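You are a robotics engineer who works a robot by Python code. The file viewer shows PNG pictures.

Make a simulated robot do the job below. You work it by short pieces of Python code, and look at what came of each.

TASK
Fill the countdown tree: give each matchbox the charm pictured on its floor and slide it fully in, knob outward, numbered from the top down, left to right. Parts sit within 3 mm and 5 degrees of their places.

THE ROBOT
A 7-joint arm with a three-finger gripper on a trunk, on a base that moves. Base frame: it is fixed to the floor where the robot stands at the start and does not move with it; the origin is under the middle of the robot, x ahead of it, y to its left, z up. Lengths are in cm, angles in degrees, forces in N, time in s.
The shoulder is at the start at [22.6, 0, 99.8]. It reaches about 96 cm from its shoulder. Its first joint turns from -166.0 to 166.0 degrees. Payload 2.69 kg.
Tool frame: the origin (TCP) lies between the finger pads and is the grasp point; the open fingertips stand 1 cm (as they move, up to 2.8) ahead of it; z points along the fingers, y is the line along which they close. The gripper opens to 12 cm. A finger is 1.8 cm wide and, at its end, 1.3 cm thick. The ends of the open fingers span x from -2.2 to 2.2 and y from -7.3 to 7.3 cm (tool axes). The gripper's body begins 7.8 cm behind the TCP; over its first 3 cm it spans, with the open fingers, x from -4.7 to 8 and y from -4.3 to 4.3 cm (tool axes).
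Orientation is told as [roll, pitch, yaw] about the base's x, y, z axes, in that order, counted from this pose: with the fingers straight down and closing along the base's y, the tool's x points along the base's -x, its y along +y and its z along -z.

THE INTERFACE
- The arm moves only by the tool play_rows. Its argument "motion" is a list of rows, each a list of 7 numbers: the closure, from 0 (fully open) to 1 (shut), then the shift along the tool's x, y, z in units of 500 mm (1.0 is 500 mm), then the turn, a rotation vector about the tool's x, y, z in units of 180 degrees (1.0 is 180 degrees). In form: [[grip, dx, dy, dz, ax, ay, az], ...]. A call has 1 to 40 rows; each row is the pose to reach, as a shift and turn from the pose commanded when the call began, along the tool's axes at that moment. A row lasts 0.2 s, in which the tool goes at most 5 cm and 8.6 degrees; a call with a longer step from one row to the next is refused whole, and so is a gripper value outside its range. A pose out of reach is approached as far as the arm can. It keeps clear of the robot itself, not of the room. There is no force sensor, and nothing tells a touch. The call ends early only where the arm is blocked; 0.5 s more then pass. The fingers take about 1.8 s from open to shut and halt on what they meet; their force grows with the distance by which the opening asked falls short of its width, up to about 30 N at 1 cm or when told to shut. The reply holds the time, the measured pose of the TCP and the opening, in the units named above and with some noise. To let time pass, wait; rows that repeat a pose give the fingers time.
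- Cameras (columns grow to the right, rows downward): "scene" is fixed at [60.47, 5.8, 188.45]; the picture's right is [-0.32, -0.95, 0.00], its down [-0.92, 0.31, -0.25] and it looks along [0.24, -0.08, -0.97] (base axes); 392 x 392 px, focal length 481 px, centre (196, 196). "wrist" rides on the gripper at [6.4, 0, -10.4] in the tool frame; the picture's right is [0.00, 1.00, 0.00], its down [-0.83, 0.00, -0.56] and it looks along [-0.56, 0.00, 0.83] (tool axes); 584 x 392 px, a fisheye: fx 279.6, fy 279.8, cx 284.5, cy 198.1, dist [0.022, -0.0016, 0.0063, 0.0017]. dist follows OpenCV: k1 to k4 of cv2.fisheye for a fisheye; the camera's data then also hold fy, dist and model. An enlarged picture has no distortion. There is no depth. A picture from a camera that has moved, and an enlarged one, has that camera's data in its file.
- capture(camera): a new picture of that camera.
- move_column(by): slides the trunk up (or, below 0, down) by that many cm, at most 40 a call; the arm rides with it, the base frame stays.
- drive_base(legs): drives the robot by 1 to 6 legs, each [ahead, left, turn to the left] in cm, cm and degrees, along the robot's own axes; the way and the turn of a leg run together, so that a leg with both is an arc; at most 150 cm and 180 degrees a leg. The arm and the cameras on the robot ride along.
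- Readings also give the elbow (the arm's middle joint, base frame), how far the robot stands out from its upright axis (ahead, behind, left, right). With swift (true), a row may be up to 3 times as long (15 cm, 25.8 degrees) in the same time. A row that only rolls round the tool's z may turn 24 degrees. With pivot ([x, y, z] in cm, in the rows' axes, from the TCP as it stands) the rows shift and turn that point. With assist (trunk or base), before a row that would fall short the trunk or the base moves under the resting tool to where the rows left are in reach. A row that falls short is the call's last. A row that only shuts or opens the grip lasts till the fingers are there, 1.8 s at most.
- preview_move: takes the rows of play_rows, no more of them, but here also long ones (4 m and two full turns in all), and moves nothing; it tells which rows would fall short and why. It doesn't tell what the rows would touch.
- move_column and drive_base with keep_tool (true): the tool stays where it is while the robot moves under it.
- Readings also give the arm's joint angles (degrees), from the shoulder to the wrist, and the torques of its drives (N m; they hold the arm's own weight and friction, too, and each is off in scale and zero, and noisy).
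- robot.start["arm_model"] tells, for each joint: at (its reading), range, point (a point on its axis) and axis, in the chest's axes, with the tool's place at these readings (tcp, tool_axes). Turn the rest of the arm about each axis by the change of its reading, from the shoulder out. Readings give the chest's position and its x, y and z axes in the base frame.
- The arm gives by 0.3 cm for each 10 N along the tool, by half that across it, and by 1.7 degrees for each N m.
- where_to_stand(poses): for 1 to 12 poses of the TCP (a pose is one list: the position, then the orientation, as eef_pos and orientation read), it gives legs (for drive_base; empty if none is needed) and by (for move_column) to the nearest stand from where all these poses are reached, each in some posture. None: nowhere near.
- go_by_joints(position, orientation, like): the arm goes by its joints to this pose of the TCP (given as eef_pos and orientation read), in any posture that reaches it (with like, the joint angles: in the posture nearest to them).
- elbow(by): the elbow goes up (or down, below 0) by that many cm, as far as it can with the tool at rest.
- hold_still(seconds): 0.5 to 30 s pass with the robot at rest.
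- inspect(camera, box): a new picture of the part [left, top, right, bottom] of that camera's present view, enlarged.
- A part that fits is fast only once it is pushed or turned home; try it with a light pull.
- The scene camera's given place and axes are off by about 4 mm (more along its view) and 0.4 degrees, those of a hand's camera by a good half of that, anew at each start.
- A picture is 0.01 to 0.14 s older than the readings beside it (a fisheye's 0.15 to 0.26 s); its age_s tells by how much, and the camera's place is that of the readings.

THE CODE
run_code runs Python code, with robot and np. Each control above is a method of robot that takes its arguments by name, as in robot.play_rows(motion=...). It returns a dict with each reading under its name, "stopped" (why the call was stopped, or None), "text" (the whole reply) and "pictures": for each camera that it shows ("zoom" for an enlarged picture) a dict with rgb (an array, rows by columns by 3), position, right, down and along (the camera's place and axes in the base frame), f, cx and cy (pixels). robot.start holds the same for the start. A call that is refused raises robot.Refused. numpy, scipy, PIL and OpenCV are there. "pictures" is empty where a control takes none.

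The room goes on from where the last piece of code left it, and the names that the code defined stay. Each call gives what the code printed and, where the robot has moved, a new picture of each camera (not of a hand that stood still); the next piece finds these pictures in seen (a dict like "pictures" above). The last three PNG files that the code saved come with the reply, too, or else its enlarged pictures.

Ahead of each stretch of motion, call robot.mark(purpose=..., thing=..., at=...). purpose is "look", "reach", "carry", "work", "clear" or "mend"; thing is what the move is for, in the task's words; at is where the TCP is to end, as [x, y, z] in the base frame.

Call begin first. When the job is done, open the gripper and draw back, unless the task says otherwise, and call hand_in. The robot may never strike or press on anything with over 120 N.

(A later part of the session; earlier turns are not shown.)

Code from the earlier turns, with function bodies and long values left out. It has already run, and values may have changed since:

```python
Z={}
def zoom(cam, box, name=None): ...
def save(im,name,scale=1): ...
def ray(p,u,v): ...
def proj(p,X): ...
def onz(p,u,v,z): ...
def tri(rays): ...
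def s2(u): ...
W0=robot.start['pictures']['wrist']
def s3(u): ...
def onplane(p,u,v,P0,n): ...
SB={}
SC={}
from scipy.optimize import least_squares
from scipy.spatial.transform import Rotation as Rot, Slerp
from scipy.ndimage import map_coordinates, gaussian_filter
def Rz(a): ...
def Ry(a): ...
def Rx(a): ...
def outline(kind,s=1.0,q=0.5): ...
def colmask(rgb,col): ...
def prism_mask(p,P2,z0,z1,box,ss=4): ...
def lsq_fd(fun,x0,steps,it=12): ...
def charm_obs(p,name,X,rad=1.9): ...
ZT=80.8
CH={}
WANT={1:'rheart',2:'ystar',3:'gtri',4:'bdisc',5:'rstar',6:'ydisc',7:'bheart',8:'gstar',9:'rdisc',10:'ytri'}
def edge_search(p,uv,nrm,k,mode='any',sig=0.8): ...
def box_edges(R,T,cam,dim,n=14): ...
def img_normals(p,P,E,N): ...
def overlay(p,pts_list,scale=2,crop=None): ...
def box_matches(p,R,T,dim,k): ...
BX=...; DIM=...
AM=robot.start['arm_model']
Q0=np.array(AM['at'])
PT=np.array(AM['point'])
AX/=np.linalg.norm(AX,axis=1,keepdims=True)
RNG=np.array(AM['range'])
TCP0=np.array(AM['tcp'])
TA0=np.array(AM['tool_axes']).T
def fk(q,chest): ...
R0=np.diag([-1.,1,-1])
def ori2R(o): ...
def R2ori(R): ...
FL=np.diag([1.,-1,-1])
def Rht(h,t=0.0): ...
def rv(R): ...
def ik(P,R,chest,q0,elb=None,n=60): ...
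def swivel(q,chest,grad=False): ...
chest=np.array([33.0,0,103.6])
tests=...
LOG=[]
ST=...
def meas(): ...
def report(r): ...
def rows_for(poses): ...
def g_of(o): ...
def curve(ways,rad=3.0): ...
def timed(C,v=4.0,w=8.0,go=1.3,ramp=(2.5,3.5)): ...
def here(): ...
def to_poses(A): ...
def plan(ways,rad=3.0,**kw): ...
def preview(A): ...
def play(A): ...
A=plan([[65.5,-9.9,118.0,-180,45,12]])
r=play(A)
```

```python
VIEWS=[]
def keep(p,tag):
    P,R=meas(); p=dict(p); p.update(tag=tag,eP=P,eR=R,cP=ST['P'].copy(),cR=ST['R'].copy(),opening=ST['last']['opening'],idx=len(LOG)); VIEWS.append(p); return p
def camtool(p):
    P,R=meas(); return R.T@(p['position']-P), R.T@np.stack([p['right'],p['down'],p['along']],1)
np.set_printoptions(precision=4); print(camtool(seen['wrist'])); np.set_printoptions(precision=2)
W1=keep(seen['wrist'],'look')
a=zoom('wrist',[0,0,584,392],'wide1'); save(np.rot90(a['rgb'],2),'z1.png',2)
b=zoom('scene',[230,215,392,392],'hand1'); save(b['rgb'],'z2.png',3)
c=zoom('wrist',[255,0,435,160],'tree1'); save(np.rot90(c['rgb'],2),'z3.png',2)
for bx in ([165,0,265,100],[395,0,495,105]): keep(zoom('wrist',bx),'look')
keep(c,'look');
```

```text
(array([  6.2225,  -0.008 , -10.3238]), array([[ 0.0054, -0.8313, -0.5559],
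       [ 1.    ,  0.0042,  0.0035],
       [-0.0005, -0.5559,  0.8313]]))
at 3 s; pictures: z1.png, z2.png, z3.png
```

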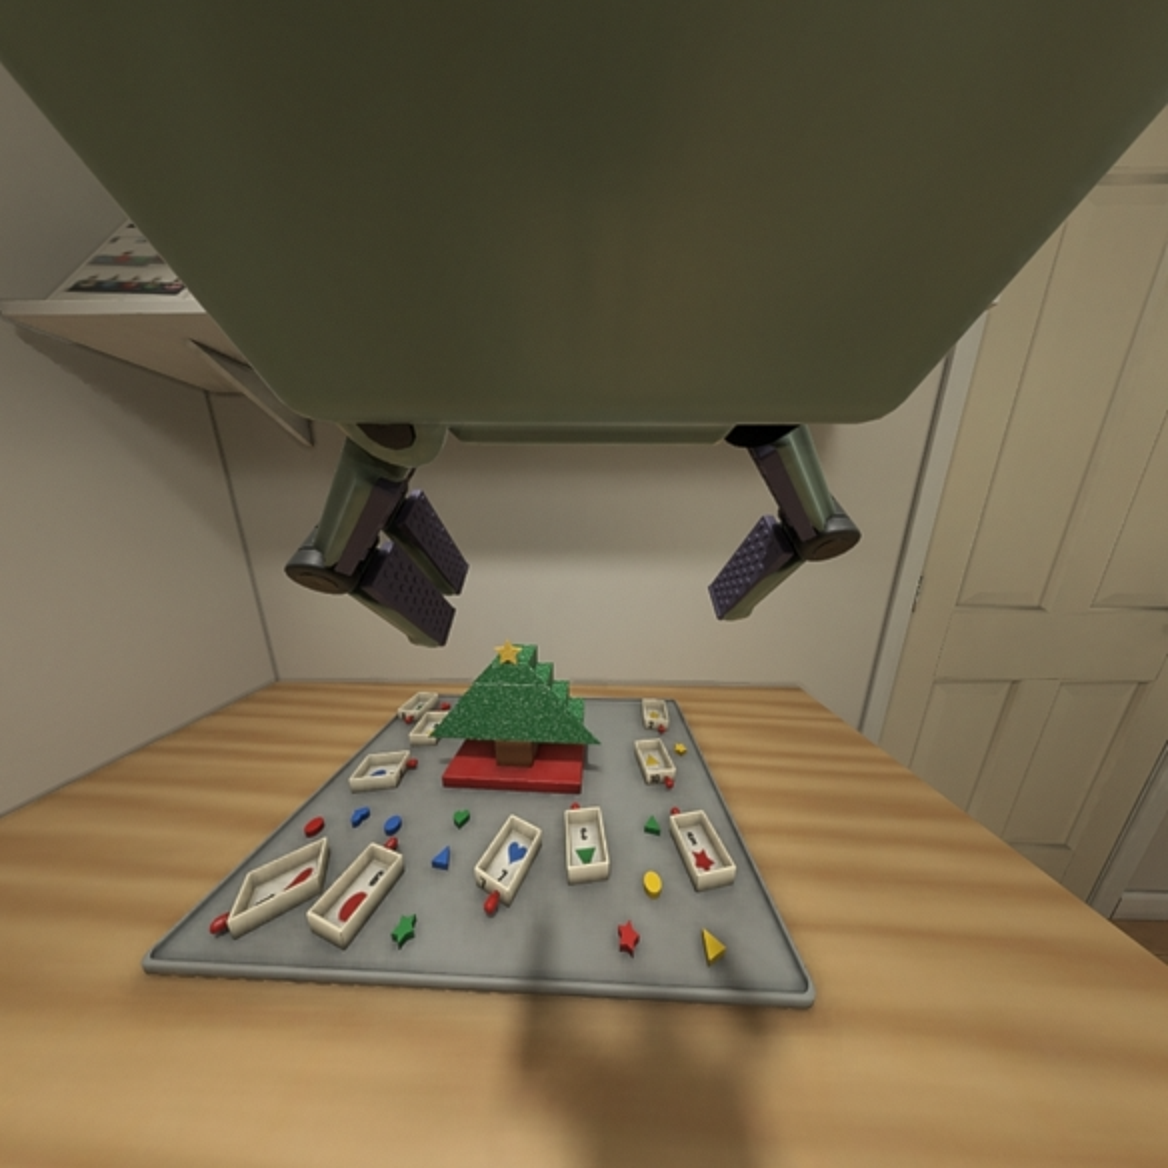

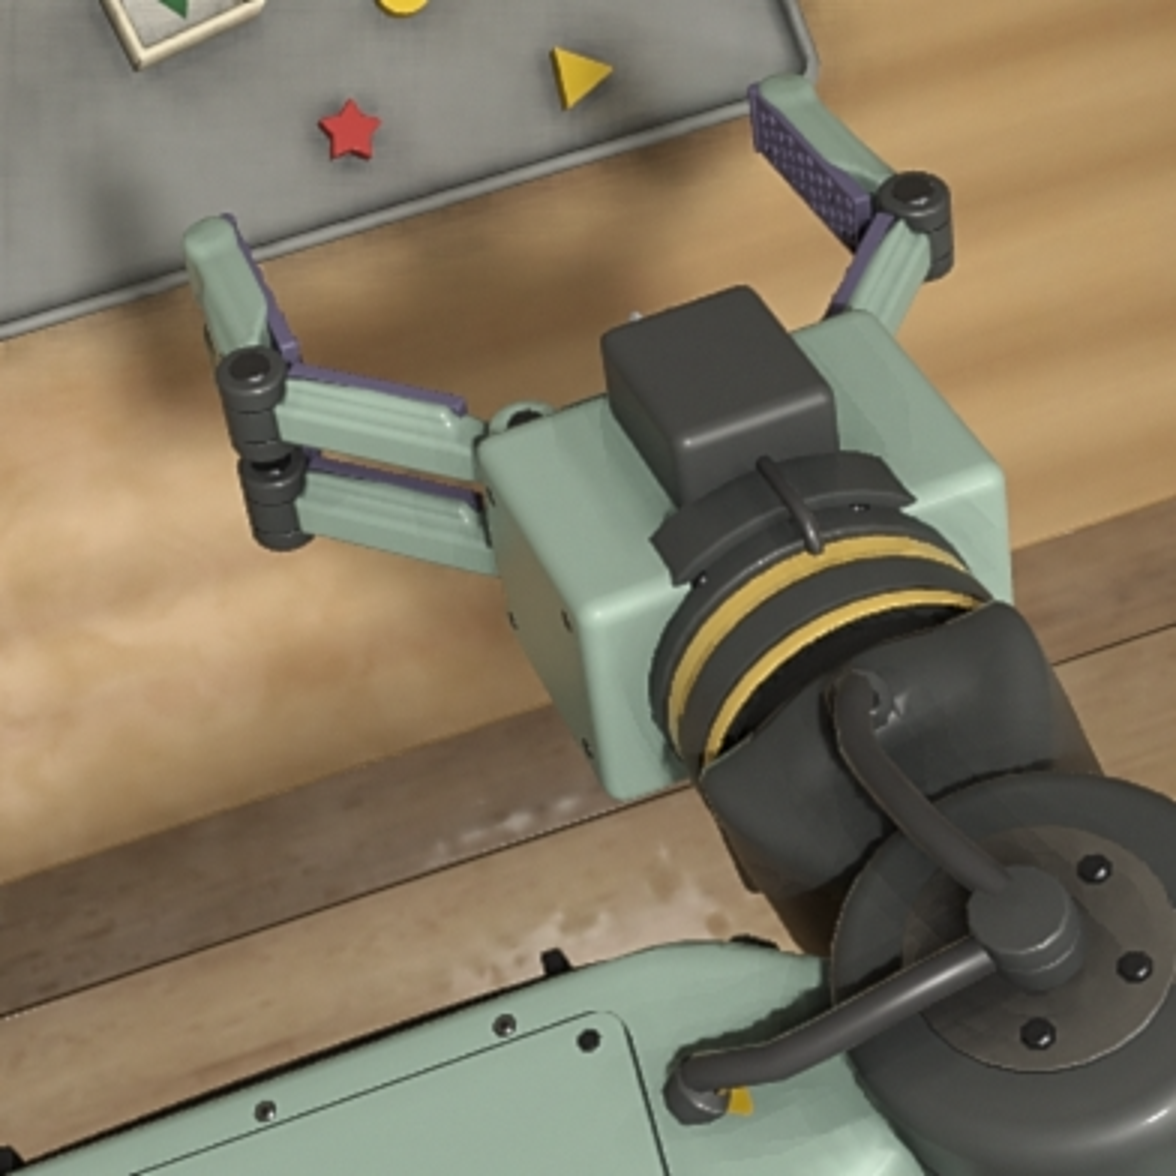

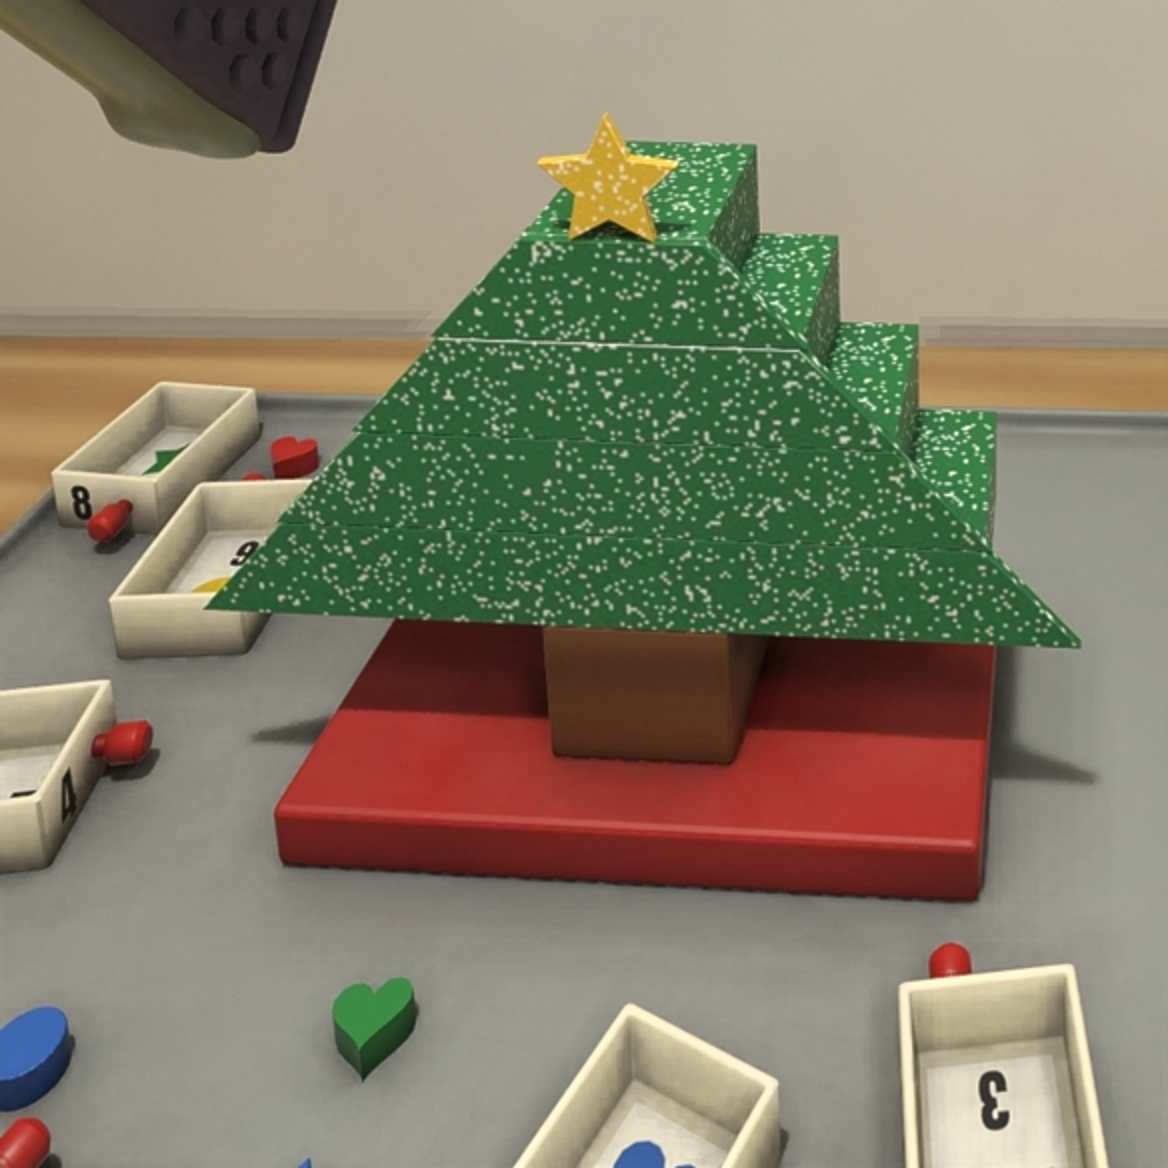

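```python
a=Z['wide1']
def un(u,v,N=584): return N-1-s2(u),N-1-s2(v)
ex=np.array([1.,0,0]); ey=np.array([0,1.,0])
for nm,u,v in [('corner/shelf',207,392),('bracket bottom',312,446),('corner/table',277,682),('shadow',600,550)]:
    print(nm,onplane(a,*un(u,v),[121,0,0],ex))
for nm,u,v in [('front left low',3,316),('front left up',3,301),('left2',20,333)]:
    print(nm,onplane(a,*un(u,v),[0,75.5,0],ey))
print('shelf right end?',[onplane(a,*un(995,305),[x,0,0],ex) for x in (95,100,121)])
print('table/wall',[onz(a,*un(u,v),80.3) for u,v in [(277,684),(400,685),(650,687),(800,688)]])
c=Z['tree1']
pts={'tipL':((206,608),('f',806-784,549)),'tipR':((1080,646),('f',1550-784,355)),'star':((607,116),('g',409,80)),'r1R':((755,144),('f',1190-784,117)),'r2R':((837,235),('f',1273-784,136)),'r3R':((917,325),('f',1351-784,154)),'r4R':((997,413),('f',1423-784,171))}
for k,((u,v),(n_,s,t)) in pts.items():
    X,e=tri([ray(c,*un(u,v)),ray(Z[n_],s2(s),s2(t))]); print(k,X,np.round(e,2))
d=zoom('wrist',[480,290,584,392]); save(np.rot90(d['rgb'],2),'z1.png',2)
```

```text
corner/shelf [121.    73.63 150.33]
bracket bottom [121.    52.38 139.31]
corner/table [121.    73.22  79.66]
shadow [121.   -14.11 115.88]
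front left low [100.44  75.5  151.27]
front left up [100.86  75.5  153.43]
left2 [101.36  75.5  149.67]
shelf right end? [array([ 95.  , -62.53, 149.29]), array([100.  , -68.89, 152.72]), array([121.  , -95.59, 167.14])]
table/wall [array([119.01,  70.88,  80.3 ]), array([118.88,  38.2 ,  80.3 ]), array([118.65, -27.7 ,  80.3 ]), array([118.6 , -66.99,  80.3 ])]
tipL [91.41 14.25 88.77] [0.3 0.3]
tipR [ 89.95 -13.14  88.83] [0.39 0.39]
star [ 90.88   0.64 105.43] [0.37 0.37]
r1R [ 97.36  -2.39 101.72] [0.39 0.39]
r2R [97.22 -5.11 98.49] [0.4 0.4]
r3R [97.09 -7.85 95.22] [0.41 0.41]
r4R [ 96.98 -10.59  91.92] [0.38 0.38]
at 3 s; pictures: z1.png
```

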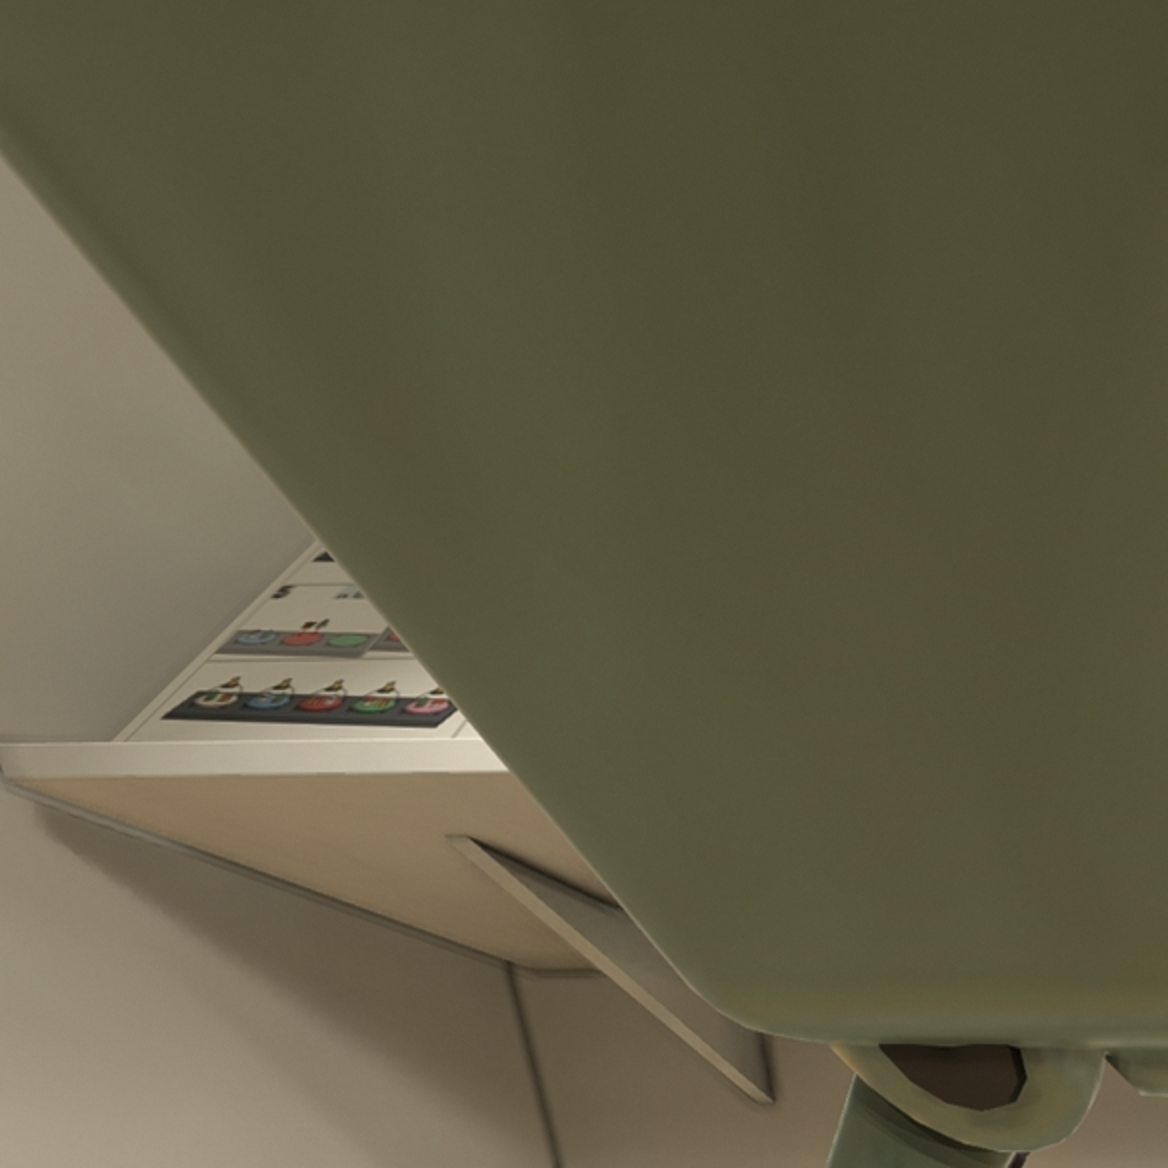

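```python
robot.mark(purpose='reach',thing='stand for the countdown tree',at=[86.5,-14.0,118.0])
r=robot.drive_base(legs=[[21.0,-4.0,0]]); ST['P']=ST['P']+[21,-4,0]; report(r); print(r['text'])
```

```text
t=5.3 pos [ 86.4  -14.06 118.03] ori [-0.1, -45.2, -0.1] open 12.0 | dP [-0.1  -0.16  0.03] dR [-0.07 -0.2  -0.17] | q [-51. 114.  47. 120.  91. 101. 106.] elb [65.79, 19.04, 120.56] chest [33.66, -4.12, 103.58] 
clock: 5.3
eef_pos: [86.4, -14.06, 118.03]
orientation: [-0.1, -45.2, -0.1]
opening: 12.0
joint angles: [-50.8, 114.1, 47.0, 120.4, 91.2, 101.4, 105.7]
joint torques: [-0.26, 10.67, -6.77, -4.9, 1.03, -0.25, -0.01]
elbow: [65.79, 19.04, 120.56]
trunk travel left (down, up): [-61.3, 0.0]
robot x, y, heading: [21.08, -3.94, 0.1]
stands out: [67.8, 30.6, 30.6, 30.6]
chest position: [33.66, -4.12, 103.58]
chest axes: [[1.0, -0.002, 0.0003], [0.002, 1.0, 0.0], [-0.0003, 0.0, 1.0]]
at 5 s; pictures: scene, wrist
```

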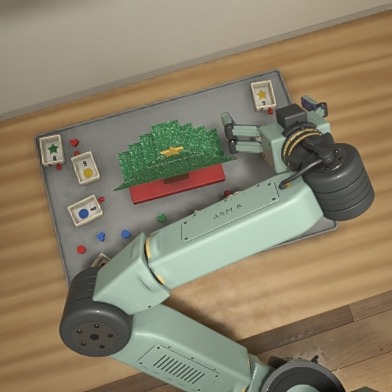

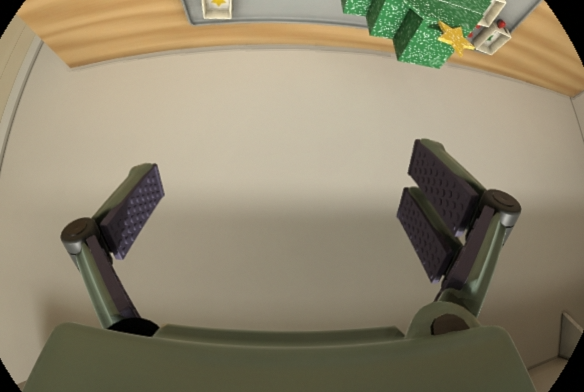

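```python
ST['P']=np.array([86.58,-13.92,118.0]); ST['h']=-179.9; ST['R']=Rht(-179.9,45)
W2=keep(seen['wrist'],'drive')
c=keep(zoom('wrist',[325,0,525,90]),'drive'); save(np.rot90(c['rgb'],2),'z1.png',2); Z['tree2']=c
keep(zoom('wrist',[165,0,275,60]),'drive')
np.set_printoptions(precision=4)
for p in (W0,W1,W2):
    if 'cP' in p: P,R=p['cP'],p['cR']
    else: P,R=np.array(robot.start['eef_pos']),ori2R([0,0,0])
    Rc=np.stack([p['right'],p['down'],p['along']],1)
    print(R.T@(p['position']-P),np.degrees(rv(R.T@Rc)))
for L in [robot.start]+LOG:
    ax=np.array(L['chest axes']).T
    print(ax@fk(np.array(L['joint angles']),np.zeros(3))[0]+L['chest position'],L['eef_pos'])
np.set_printoptions(precision=2)
A=plan([[73.5,-22.5,99,-187,6,5.0],[72.4,-23.3,90.0,-188.6,0,3.4]],rad=8)
print(len(A),preview(A))
robot.mark(purpose='reach',thing='yellow triangle charm',at=[72.4,-23.3,83.8])
r=play(A)
```

```text
[  6.25  -0.04 -10.49] [-26.4536 -26.5024  86.8201]
[  6.2155  -0.18   -10.4015] [-26.454  -26.4161  86.8282]
[  6.3642  -0.1591 -10.5502] [-26.2936 -26.6537  86.936 ]
[ 48.7119  -9.8412 107.2805] [48.71, -9.87, 107.34]
[ 48.7522  -9.8851 111.093 ] [48.8, -9.92, 111.06]
[ 65.4877 -10.0766 118.0532] [65.45, -10.09, 118.06]
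[ 86.5358 -14.2335 118.1321] [86.4, -14.06, 118.03]
12 every row is in reach
t=8.0 pos [ 72.29 -23.39  90.04] ori [0.2, 0.0, -8.9] open 3.45 | dP [-0.11 -0.09  0.04] dR [ 0.2  -0.03 -0.3 ] | q [-34. 100.  77. 132.  74.  93.  89.] elb [74.85, 12.76, 110.73] chest [33.6, -4.03, 103.63]
at 8 s; pictures: scene, wrist, z1.png
```

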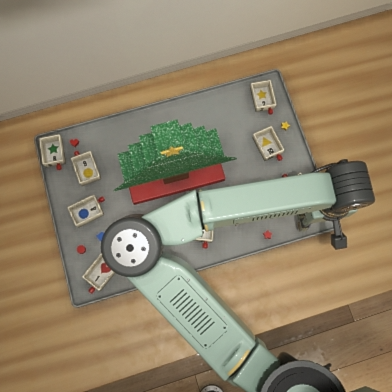

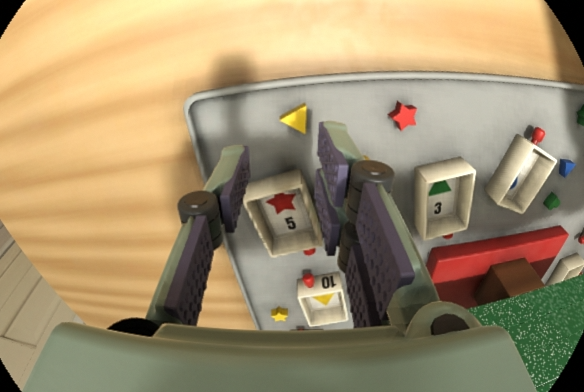

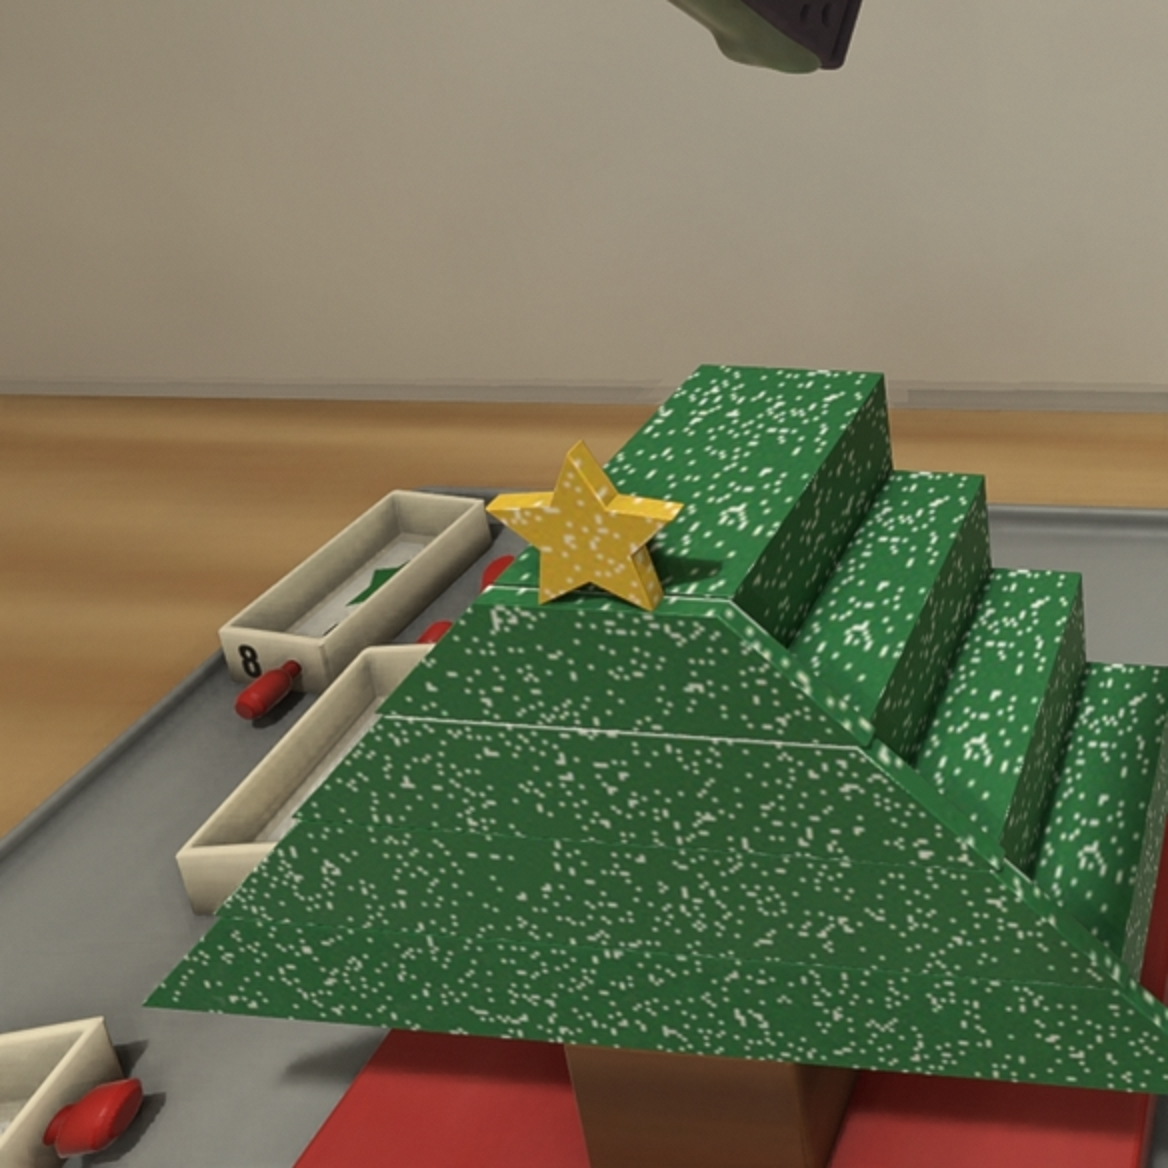

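```python
def look_at(X,rad,tag,base=None,minpx=98):
    """enlarged wrist picture around the point X"""
    p=base if base is not None else WR['p']
    c=proj(p,np.asarray(X,float)); h=max(minpx/2,p['f']*rad/np.linalg.norm(X-p['position']))
    b=[int(c[0]-h),int(c[1]-h),int(c[0]+h),int(c[1]+h)]
    dx=max(0,-b[0])-max(0,b[2]-584); dy=max(0,-b[1])-max(0,b[3]-392)
    b=[b[0]+dx,b[1]+dy,b[2]+dx,b[3]+dy]; b=[max(0,b[0]),max(0,b[1]),min(584,b[2]),min(392,b[3])]
    return keep(zoom('wrist',b),tag)
WR=dict(p=keep(seen['wrist'],'hov_ytri'))
v1=look_at([72.4,-23.4,81.2],2.5,'hov_ytri'); v2=look_at([80.3,-25.4,82],6,'hov_ytri'); v3=look_at([77,-13,82],8,'hov_ytri'); v4=look_at([93,-24,82],6,'hov_ytri'); v5=look_at([80,-2,82],7,'hov_ytri')
v6=keep(zoom('wrist',[170,100,400,330]),'fing')
save(v6['rgb'],'z1.png',2)
save(np.vstack([np.hstack([v1['rgb'],v2['rgb']]),np.hstack([v3['rgb'],v4['rgb']])]),'z2.png',1.2)
print([ (v['tag'],v['f']) for v in VIEWS])
np.set_printoptions(precision=4); print(camtool(WR['p'])); np.set_printoptions(precision=2)
```

```text
[('look', 279.6), ('look', 1079.3), ('look', 817.3), ('look', 689.1), ('drive', 279.6), ('drive', 457.9), ('drive', 1144.1), ('hov_ytri', 279.6), ('hov_ytri', 1519.6), ('hov_ytri', 1069.5), ('hov_ytri', 571.3), ('hov_ytri', 1316.0), ('hov_ytri', 577.9), ('fing', 621.7)]
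(array([  6.289 ,  -0.0075, -10.3201]), array([[ 0.0058, -0.8308, -0.5565],
       [ 1.    ,  0.005 ,  0.0028],
       [ 0.0006, -0.5566,  0.8307]]))
at 8 s; pictures: z1.png, z2.png
```

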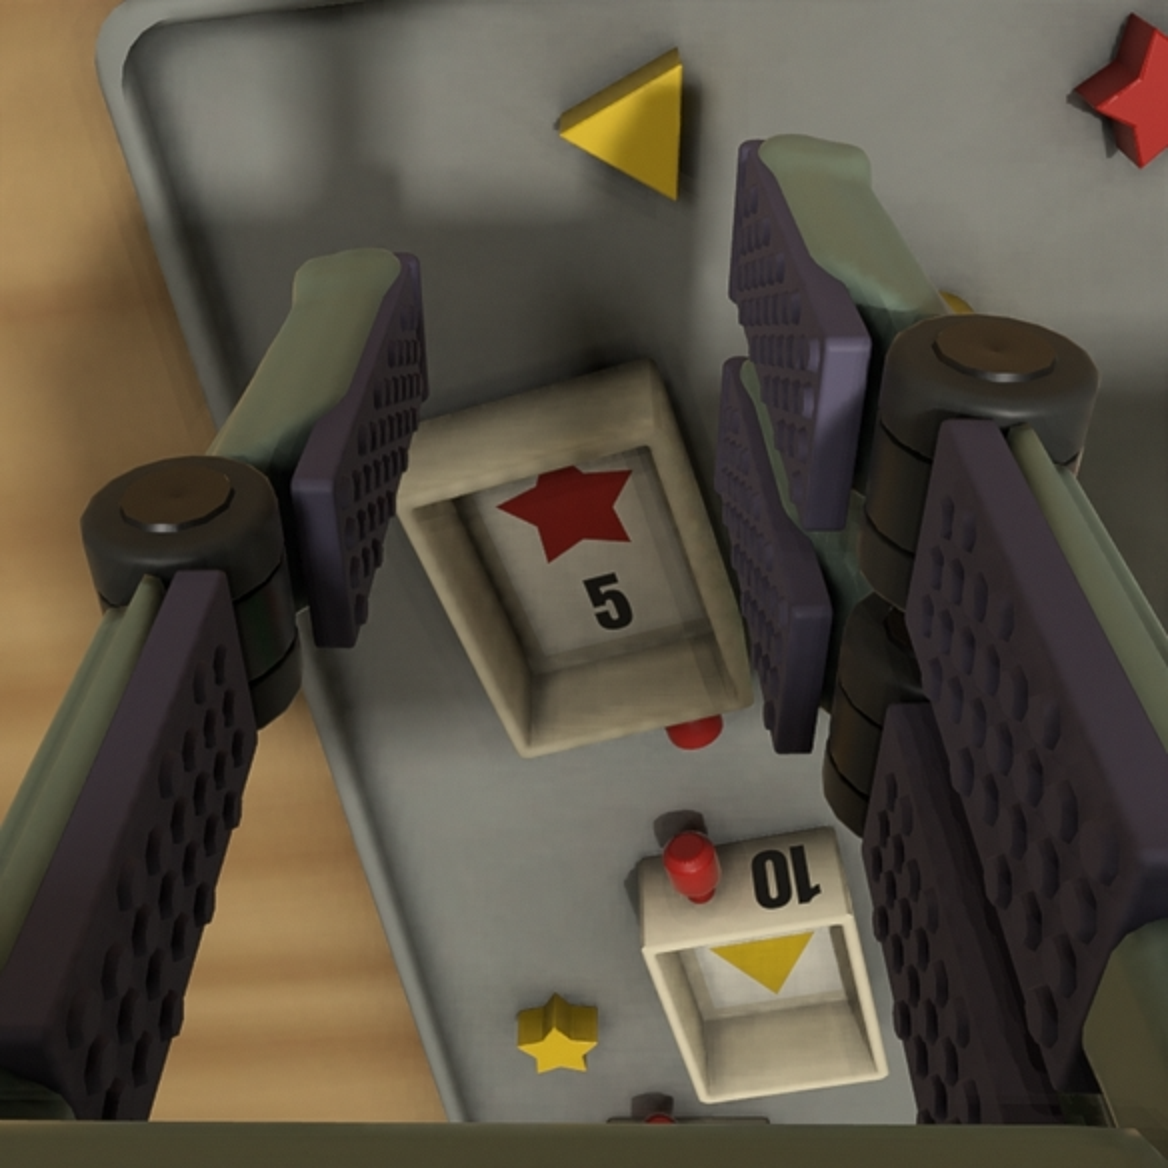

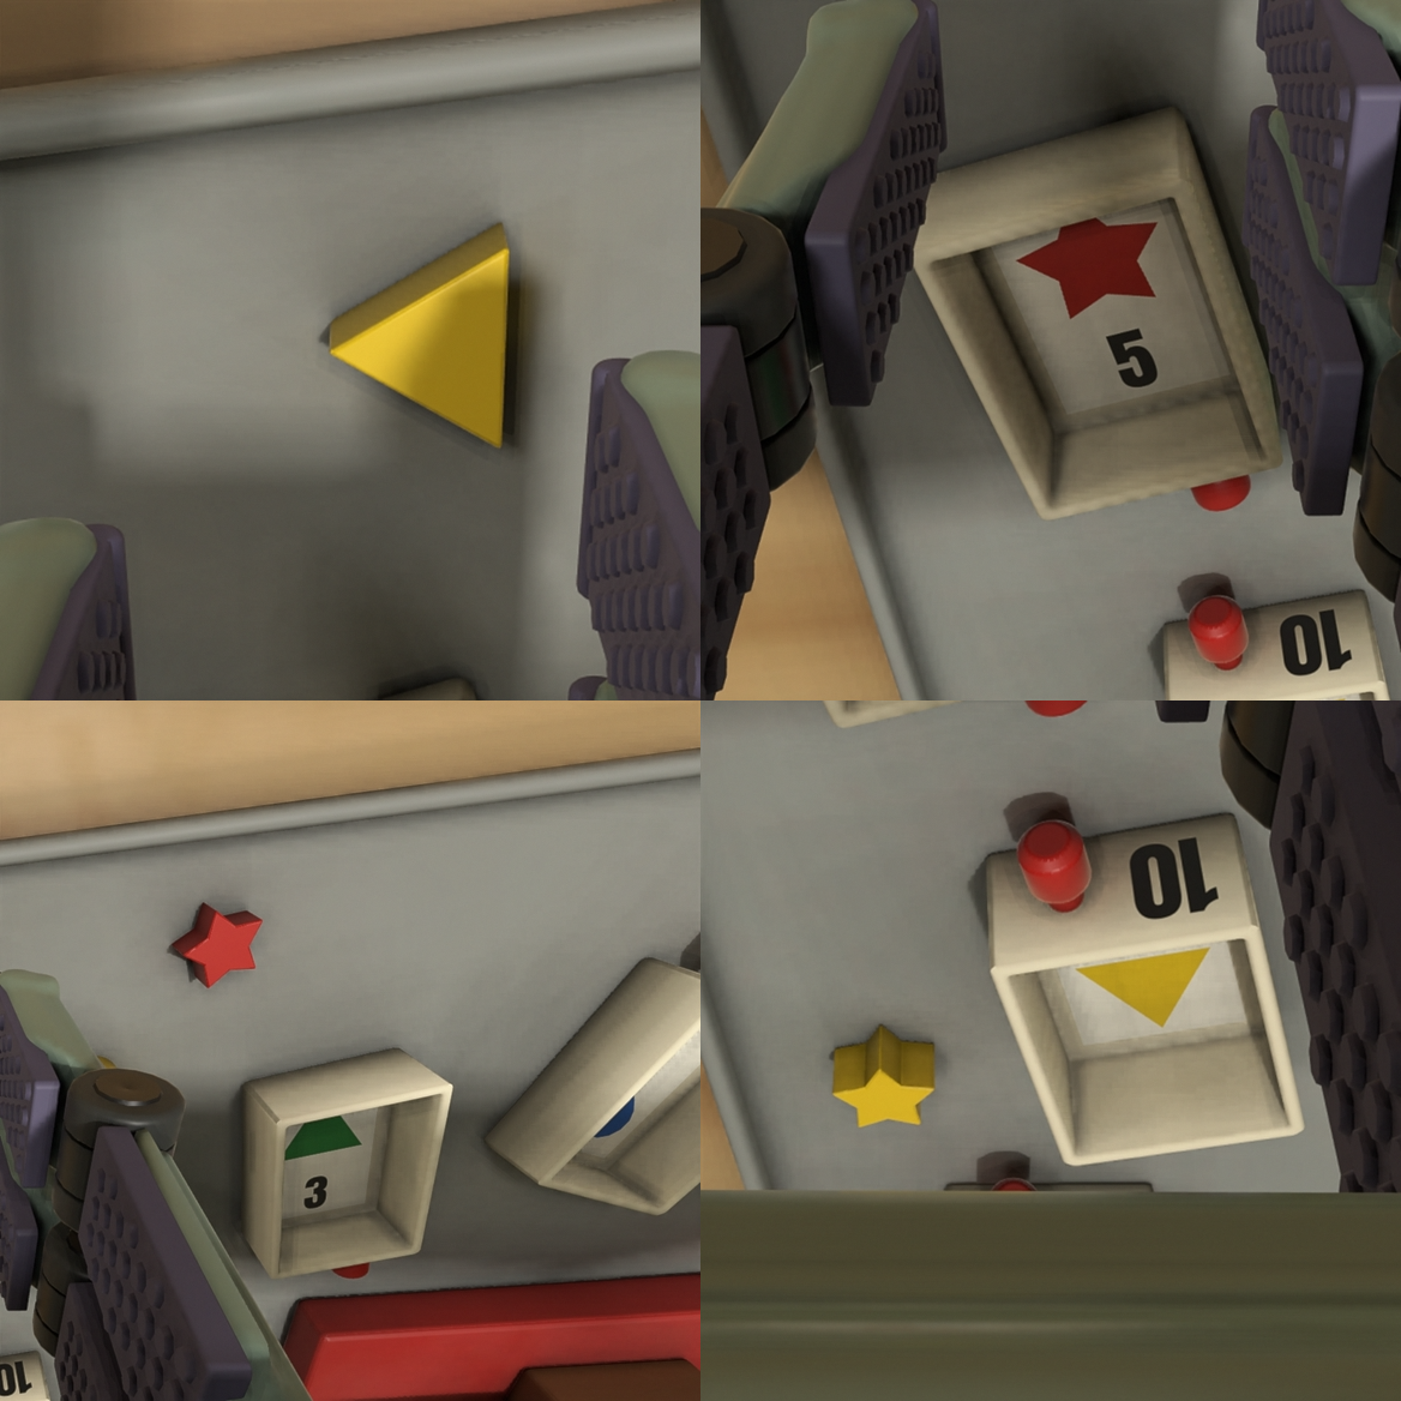

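```python
def fixpp(p):
    if not p.get('_pp'):
        p['cx']-=0.5; p['cy']-=0.5; p['_pp']=True
    return p
W0z=dict(Z['w0']); W0z.update(tag='start',idx=0); VIEWS.append(W0z)
wide=dict(Z['wide1']); wide.update(tag='look',idx=2)
for p in VIEWS+list(SB.values())+list(SC.values())+[wide]:
    if p.get('model')!='fisheye': fixpp(p)
_zoom0=zoom
def zoom(cam,box,name=None): return fixpp(_zoom0(cam,box,name))
CAL=dict(s=np.zeros(6),w=np.zeros(6),n={})
def camR(p): 
    R=np.stack([p['right'],p['down'],p['along']],1); U,_,Vt=np.linalg.svd(R); return U@Vt
def corr(p,e,n=None):
    R=camR(p); P=np.array(p['position'],float)
    if n is not None: e=e+n
    R2=R@Rot.from_rotvec(np.radians(e[3:])).as_matrix()
    q=dict(p); q.update(position=P+R@e[:3],right=R2[:,0],down=R2[:,1],along=R2[:,2]); return q
def is_scene(p): return p['position'][2]>180
def cal(p,noise=True):
    if '_g' not in p: p['_g']=gaussian_filter(p['rgb'].astype(np.float32),(0.8,0.8,0))
    return corr(p,CAL['s']) if is_scene(p) else corr(p,CAL['w'],CAL['n'].get(p.get('idx')) if noise else None)
CS=dict(star=1.11,tri=1.2,disc=0.93,heart=1.02,q=0.58,th=0.88)
def sample(p,uv): return np.stack([map_coordinates(p['_g'][...,c],[uv[:,1],uv[:,0]],order=1,mode='nearest') for c in range(3)],-1)
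def charm_matches(p,name,R,T,k):
    kind=name[1:]; O=outline(kind,CS[kind],CS['q']); c=R.T@(p['position']-T); th=CS['th']
    if np.sum(O[:,0]*np.roll(O[:,1],-1)-O[:,1]*np.roll(O[:,0],-1))<0: O=O[::-1]
    P=[];E=[];N=[]; m={'star':3,'tri':8}.get(kind,1)
    for i in range(len(O)):
        a,b=O[i],O[(i+1)%len(O)]; l=np.linalg.norm(b-a)
        if l<0.03: continue
        e=(b-a)/l; nn=np.array([e[1],-e[0]]); z=0 if nn@(c[:2]-a)>0 else th
        for s in (np.linspace(0.2,0.8,m) if m>1 else [0.5]):
            P.append([*(a+(b-a)*s),z]); E.append([*e,0]); N.append([*nn,0])
    Pl=np.array(P); uv,nr=img_normals(p,Pl@R.T+T,np.array(E)@R.T,np.array(N)@R.T)
    col=name[0]
    def mode(D,V):
        f=lambda X:colmask(X,col)*(X.sum(-1)+9)/(X.sum(-1).mean(1,keepdims=True)+9)
        return np.maximum(0,f(V-D/2)-f(V+D/2))*100
    d,g=edge_search(p,uv,nr,k,mode); Q=uv+nr*d[:,None]; H,Wd=p['rgb'].shape[:2]
    ok=(g>8)&(uv[:,0]>6)&(uv[:,1]>6)&(uv[:,0]<Wd-7)&(uv[:,1]<H-7)&(colmask(sample(p,Q-2.5*nr),col)>0.45)&(colmask(sample(p,Q+3*nr),col)<0.4)
    return Pl,Q,nr,ok
def cream(V): 
    return (V[:,0]>V[:,1])&((V[:,0]-V[:,2])>0.09*V[:,0])&((V[:,0]-V[:,2])<0.42*V[:,0])&((V[:,0]-V[:,1])<0.16*V[:,0])&(V[:,0]>55)
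def box_m(p,R,T,k):
    P,E,N,K=box_edges(R,T,p['position'],DIM); m=K!='in'; P,E,N,K=P[m],E[m],N[m],K[m]
    uv,nr=img_normals(p,P,E,N); d=np.zeros(len(P)); g=d.copy()
    for kind,mode in (('top','dark_out'),('sil','cream')):
        m=K==kind
        if m.any(): d[m],g[m]=edge_search(p,uv[m],nr[m],k,mode)
    Q=uv+nr*d[:,None]; H,Wd=p['rgb'].shape[:2]; Vi,Vo=sample(p,Q-2*nr),sample(p,Q+3*nr)
    ok=(g>5)&(uv[:,0]>6)&(uv[:,1]>6)&(uv[:,0]<Wd-7)&(uv[:,1]<H-7)&cream(Vi)&((Vo[:,0]-Vo[:,2])<0.75*(Vi[:,0]-Vi[:,2]))
    return (P-T)@R,Q,nr,ok
OBJ={('c',k):v[:3].copy() for k,v in CH.items()}; OBJ.update({('b',k):v.copy() for k,v in BX.items()})
def objRT(o,x=None,z=None):
    x=OBJ[o] if x is None else x; return Rz(x[2]),np.r_[x[:2],ZT if z is None else z]
def matches(p,o,k,R=None,T=None):
    if R is None: R,T=objRT(o)
    return charm_matches(p,o[1],R,T,k) if o[0]=='c' else box_m(p,R,T,k)
def inview(p,X,m=10):
    if (X-p['position'])@p['along']<3: return False
    u,v=proj(p,X); H,Wd=p['rgb'].shape[:2]; return m<u<Wd-m and m<v<H-m
# coarse start: colour blobs of the charms
obs=[]
for p in [v for v in VIEWS if v.get('model')!='fisheye']+[wide]+[None]:
    for k in CH:
        pp=SC[k] if p is None else p; X=np.r_[CH[k][:2],ZT+0.45]
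        if not inview(pp,X,25): continue
        try: m,box,ce,sc=charm_obs(pp,k,X,2.2)
        except Exception as e: continue
        M=prism_mask(pp,outline(k[1:],CS[k[1:]],CS['q'])@Rz(CH[k][2])[:2,:2].T+CH[k][:2],ZT,ZT+0.88,box,2)
        if not 0.75<m.sum()/M.sum()<1.35: continue
        yy,xx=np.mgrid[:M.shape[0],:M.shape[1]]; cm=np.array([(xx*M).sum(),(yy*M).sum()])/M.sum(); co=np.array([(xx*m).sum(),(yy*m).sum()])/m.sum()
        obs.append((pp,k,proj(pp,X)+co-cm,sc))
names=list(CH)
def fun(x):
    o=[]
    for p,k,uv,sc in obs:
        q=corr(p,x[:6] if is_scene(p) else x[6:12]); i=names.index(k)
        o.append((proj(q,np.r_[x[13+2*i:15+2*i],x[12]+0.45])-uv)/sc/0.04)
    return np.r_[np.concatenate(o),x[:6]/[.4,.4,.7,.4,.4,.4],x[6:12]/[.2,.2,.3,.25,.25,.25]]
s=least_squares(fun,np.r_[np.zeros(12),ZT,np.concatenate([CH[k][:2] for k in names])],loss='soft_l1')
print(len(obs),s.x[:13],np.std(s.fun)); 
print([(p.get('tag','S'),k) for p,k,_,_ in obs if not is_scene(p)])
print(np.sqrt(np.diag(np.linalg.inv(s.jac.T@s.jac)))[:15])
```

```text
46 [-0.72 -0.23  0.01 -0.57 -0.09  0.13  0.12 -0.02 -0.32  0.75 -0.19  0.24 80.79] 1.4874974749079526
[('look', 'ystar'), ('look', 'rheart'), ('look', 'bdisc'), ('look', 'bheart'), ('look', 'rdisc'), ('look', 'btri'), ('look', 'rheart'), ('look', 'bdisc'), ('look', 'gheart'), ('hov_ytri', 'ytri'), ('hov_ytri', 'rstar'), ('hov_ytri', 'ystar'), ('hov_ytri', 'gheart'), ('hov_ytri', 'btri'), ('fing', 'ystar'), ('fing', 'ytri'), ('start', 'ystar'), ('start', 'gtri'), ('start', 'bdisc'), ('start', 'rstar'), ('start', 'ydisc'), ('start', 'gstar'), ('start', 'ytri'), ('start', 'gheart'), ('start', 'btri'), ('look', 'bdisc'), ('look', 'rstar'), ('look', 'ydisc'), ('look', 'bheart'), ('look', 'gstar'), ('look', 'rdisc'), ('look', 'ytri'),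 ('look', 'gheart'), ('look', 'btri')]
[0.5  0.43 0.22 0.23 0.26 0.07 0.24 0.08 0.06 0.07 0.06 0.03 0.06 0.21 0.31]
at 8 s; pictures: none, as the robot has not moved
```

```python
CAL['s']=s.x[:6].copy(); CAL['w']=s.x[6:12].copy(); ZT=s.x[12]
for i,k in enumerate(names): OBJ[('c',k)][:2]=s.x[13+2*i:15+2*i]
for b in BX:
    X=np.r_[BX[b][:2],82.2]; uv=proj(SB[b],X); OBJ[('b',b)][:2]=onz(cal(SB[b]),*uv,ZT+1.4)[:2]
from scipy.sparse import lil_matrix
GONE={}   # object -> log index from which it no longer lies at its first place
def pairs():
    out=[(SB[b],('b',b)) for b in SB]+[(SC[k],('c',k)) for k in SC]
    for p in VIEWS+[wide]:
        if p.get('model')=='fisheye' or p.get('skip'): continue
        q=cal(p)
        for o in OBJ:
            if p['idx']>=GONE.get(o,1e9): continue
            X=np.r_[OBJ[o][:2],ZT+1]
            if inview(q,X,10) and p['f']/np.linalg.norm(X-p['position'])>4: out.append((p,o))
    return out
EXTRA=[]
def BA(kcm=0.15,sn=(0.04,0.06),verbose=True):
    global ZT
    Ms=[]
    for p,o in pairs():
        q=cal(p); X=np.r_[OBJ[o][:2],ZT+1]; sc=p['f']/((X-q['position'])@q['along'])
        Pl,Q,nr,ok=matches(q,o,int(np.clip(kcm*sc,2,14)))
        if ok.sum()>=max(8,0.3*len(ok)): Ms.append((p,o,Pl[ok],Q[ok],nr[ok],np.hypot(0.35,0.012*sc)*np.sqrt(max(1,ok.sum()/10))))
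    stops=sorted({p['idx'] for p,*_ in Ms if not is_scene(p)}); ob=list(OBJ)
    # 0:6 scene, 6:12 wrist, 12 ZT, 13:16 box scale, 16:20 charm scales, 20 thickness scale, 21 scene edge bias, 22 wrist edge bias
    o0=23; n0=o0+3*len(ob)
    x0=np.r_[CAL['s'],CAL['w'],ZT,np.ones(8),0,0,np.concatenate([OBJ[o] for o in ob]),np.concatenate([CAL['n'].get(i,np.zeros(6)) for i in stops])]
    kinds=['star','tri','disc','heart']
    def one(x,m):
        p,o,Pl,Q,nr,sg=m; i=o0+3*ob.index(o)
        if is_scene(p): q=corr(p,x[:6]); bias=x[21]
        else: j=n0+6*stops.index(p['idx']); q=corr(p,x[6:12],x[j:j+6]); bias=x[22]
        S=x[13:16] if o[0]=='b' else np.array([x[16+kinds.index(o[1][1:])]]*2+[x[20]])
        return (np.sum((proj(q,(Pl*S)@Rz(x[i+2]).T+np.r_[x[i:i+2],x[12]])-Q)*nr,1)+bias)/sg
    def idx(m):
        p,o=m[:2]; i=o0+3*ob.index(o); I=[12,i,i+1,i+2]+([13,14,15] if o[0]=='b' else [16+kinds.index(o[1][1:]),20])
        if is_scene(p): return I+list(range(6))+[21]
        j=n0+6*stops.index(p['idx']); return I+list(range(6,12))+list(range(j,j+6))+[22]
    pm=x0.copy(); pm[:12]=0; pm[n0:]=0
    ps=np.r_[[.4,.4,.7,.4,.4,.4],[.2,.2,.3,.25,.25,.25],2,np.ones(8)*0.1,0.3,0.3,np.tile([3,3,20],len(ob)),np.tile([sn[0]]*3+[sn[1]]*3,len(stops))]
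    x=x0.copy()
    for it in range(6):
        Hs=np.diag(1/ps**2); g=(x-pm)/ps**2; res=[]
        for m in Ms:
            I=idx(m); r=one(x,m); J=np.zeros((len(r),len(I)))
            for c,i in enumerate(I):
                x[i]+=1e-4; J[:,c]=(one(x,m)-r)/1e-4; x[i]-=1e-4
            k=np.sqrt(max(1,len(r)/10)); w=1/(1+(r*k/1.5)**2)
            Hs[np.ix_(I,I)]+=J.T@(J*w[:,None]); g[I]+=J.T@(w*r); res.append(r*m[5])
        for f in EXTRA:
            r=f(x[:6],x[6:12]); J=np.stack([(f(*np.split(x[:12]+1e-4*np.eye(12)[i],2))-r)/1e-4 for i in range(12)],1)
            Hs[:12,:12]+=J.T@J; g[:12]+=J.T@r
        x-=np.linalg.solve(Hs,g)
    sd=np.sqrt(np.diag(np.linalg.inv(Hs)))
    CAL['s'],CAL['w'],ZT=x[:6].copy(),x[6:12].copy(),x[12]
    for q_,v in zip('LWH',x[13:16]): DIM[q_]*=v
    for q_,v in zip(kinds+['th'],x[16:21]): CS[q_]*=v
    for i,o in enumerate(ob): OBJ[o]=x[o0+3*i:o0+3*i+3].copy()
    for j,i in enumerate(stops): CAL['n'][i]=x[n0+6*j:n0+6*j+6].copy()
    if verbose:
        print(len(Ms),'med res px %.2f'%np.median(np.abs(np.concatenate(res))),'S',CAL['s'],'W',CAL['w'],'sdW',sd[6:12],'ZT %.2f+-%.2f'%(ZT,sd[12]),'bias',x[21:23],{k:round(float(v),3) for k,v in {**DIM,**CS}.items()})
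    return Ms
for k in (0.3,0.2,0.12,0.1): Ms=BA(k)
print(CAL['n'])
def show(p,objs=None,scale=1):
    q=cal(p); A_=[];B_=[]
    for o in (objs or OBJ):
        if p.get('idx',0)>=GONE.get(o,1e9): continue
        if inview(q,np.r_[OBJ[o][:2],ZT+1],-50):
            R,T=objRT(o); Pl,Q,nr,ok=matches(q,o,3); uv=proj(q,Pl@R.T+T); A_.append(uv[ok]); B_.append(uv[~ok])
    return overlay(p,[np.vstack(A_),np.vstack(B_)],scale)
save(np.vstack([np.hstack([show(v3,scale=1.3),show(v6,scale=1.3)]),np.hstack([show(W0z,scale=1.3),show(VIEWS[3],scale=1.3)])]),'z1.png')
```

```text
74 med res px 0.30 S [-0.29  0.28 -0.43 -0.06 -0.3   0.27] W [ 0.07 -0.11 -0.19  0.11 -0.4   0.18] sdW [0.17 0.06 0.07 0.05 0.06 0.05] ZT 80.64+-0.10 bias [-0.14 -0.29] {'L': 6.556, 'W': 4.764, 'H': 2.651, 't': 0.189, 'r': 0.08, 'star': 1.089, 'tri': 1.193, 'disc': 0.913, 'heart': 1.03, 'q': 0.58, 'th': 1.085}
75 med res px 0.28 S [-0.16  0.41 -0.38  0.01 -0.35  0.28] W [ 0.08 -0.15 -0.17  0.06 -0.42  0.16] sdW [0.17 0.06 0.07 0.05 0.06 0.05] ZT 80.62+-0.10 bias [ 0.   -0.25] {'L': 6.556, 'W': 4.764, 'H': 2.632, 't': 0.189, 'r': 0.08, 'star': 1.076, 'tri': 1.18, 'disc': 0.906, 'heart': 1.024, 'q': 0.58, 'th': 1.096}
75 med res px 0.30 S [-0.12  0.33 -0.4  -0.04 -0.38  0.29] W [ 0.09 -0.15 -0.18  0.06 -0.42  0.17] sdW [0.17 0.06 0.07 0.05 0.06 0.05] ZT 80.63+-0.10 bias [ 0.06 -0.26] {'L': 6.556, 'W': 4.765, 'H': 2.628, 't': 0.189, 'r': 0.08, 'star': 1.072, 'tri': 1.176, 'disc': 0.907, 'heart': 1.018, 'q': 0.58, 'th': 1.096}
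75 med res px 0.28 S [-0.17  0.13 -0.4  -0.15 -0.35  0.29] W [ 0.08 -0.16 -0.17  0.09 -0.42  0.17] sdW [0.17 0.06 0.07 0.05 0.06 0.05] ZT 80.61+-0.10 bias [ 0.02 -0.28] {'L': 6.558, 'W': 4.769, 'H': 2.628, 't': 0.189, 'r': 0.08, 'star': 1.074, 'tri': 1.184, 'disc': 0.907, 'heart': 1.018, 'q': 0.58, 'th': 1.095}
{0: array([-0.02, -0.09,  0.07,  0.14,  0.12,  0.06]), 2: array([-0.  ,  0.02, -0.07,  0.26,  0.04,  0.1 ]), 3: array([-0.  , -0.02,  0.07, -0.06, -0.01, -0.14]), 4: array([ 0.03,  0.09, -0.08, -0.34, -0.18, -0.01])}
at 8 s; pictures: z1.png
```

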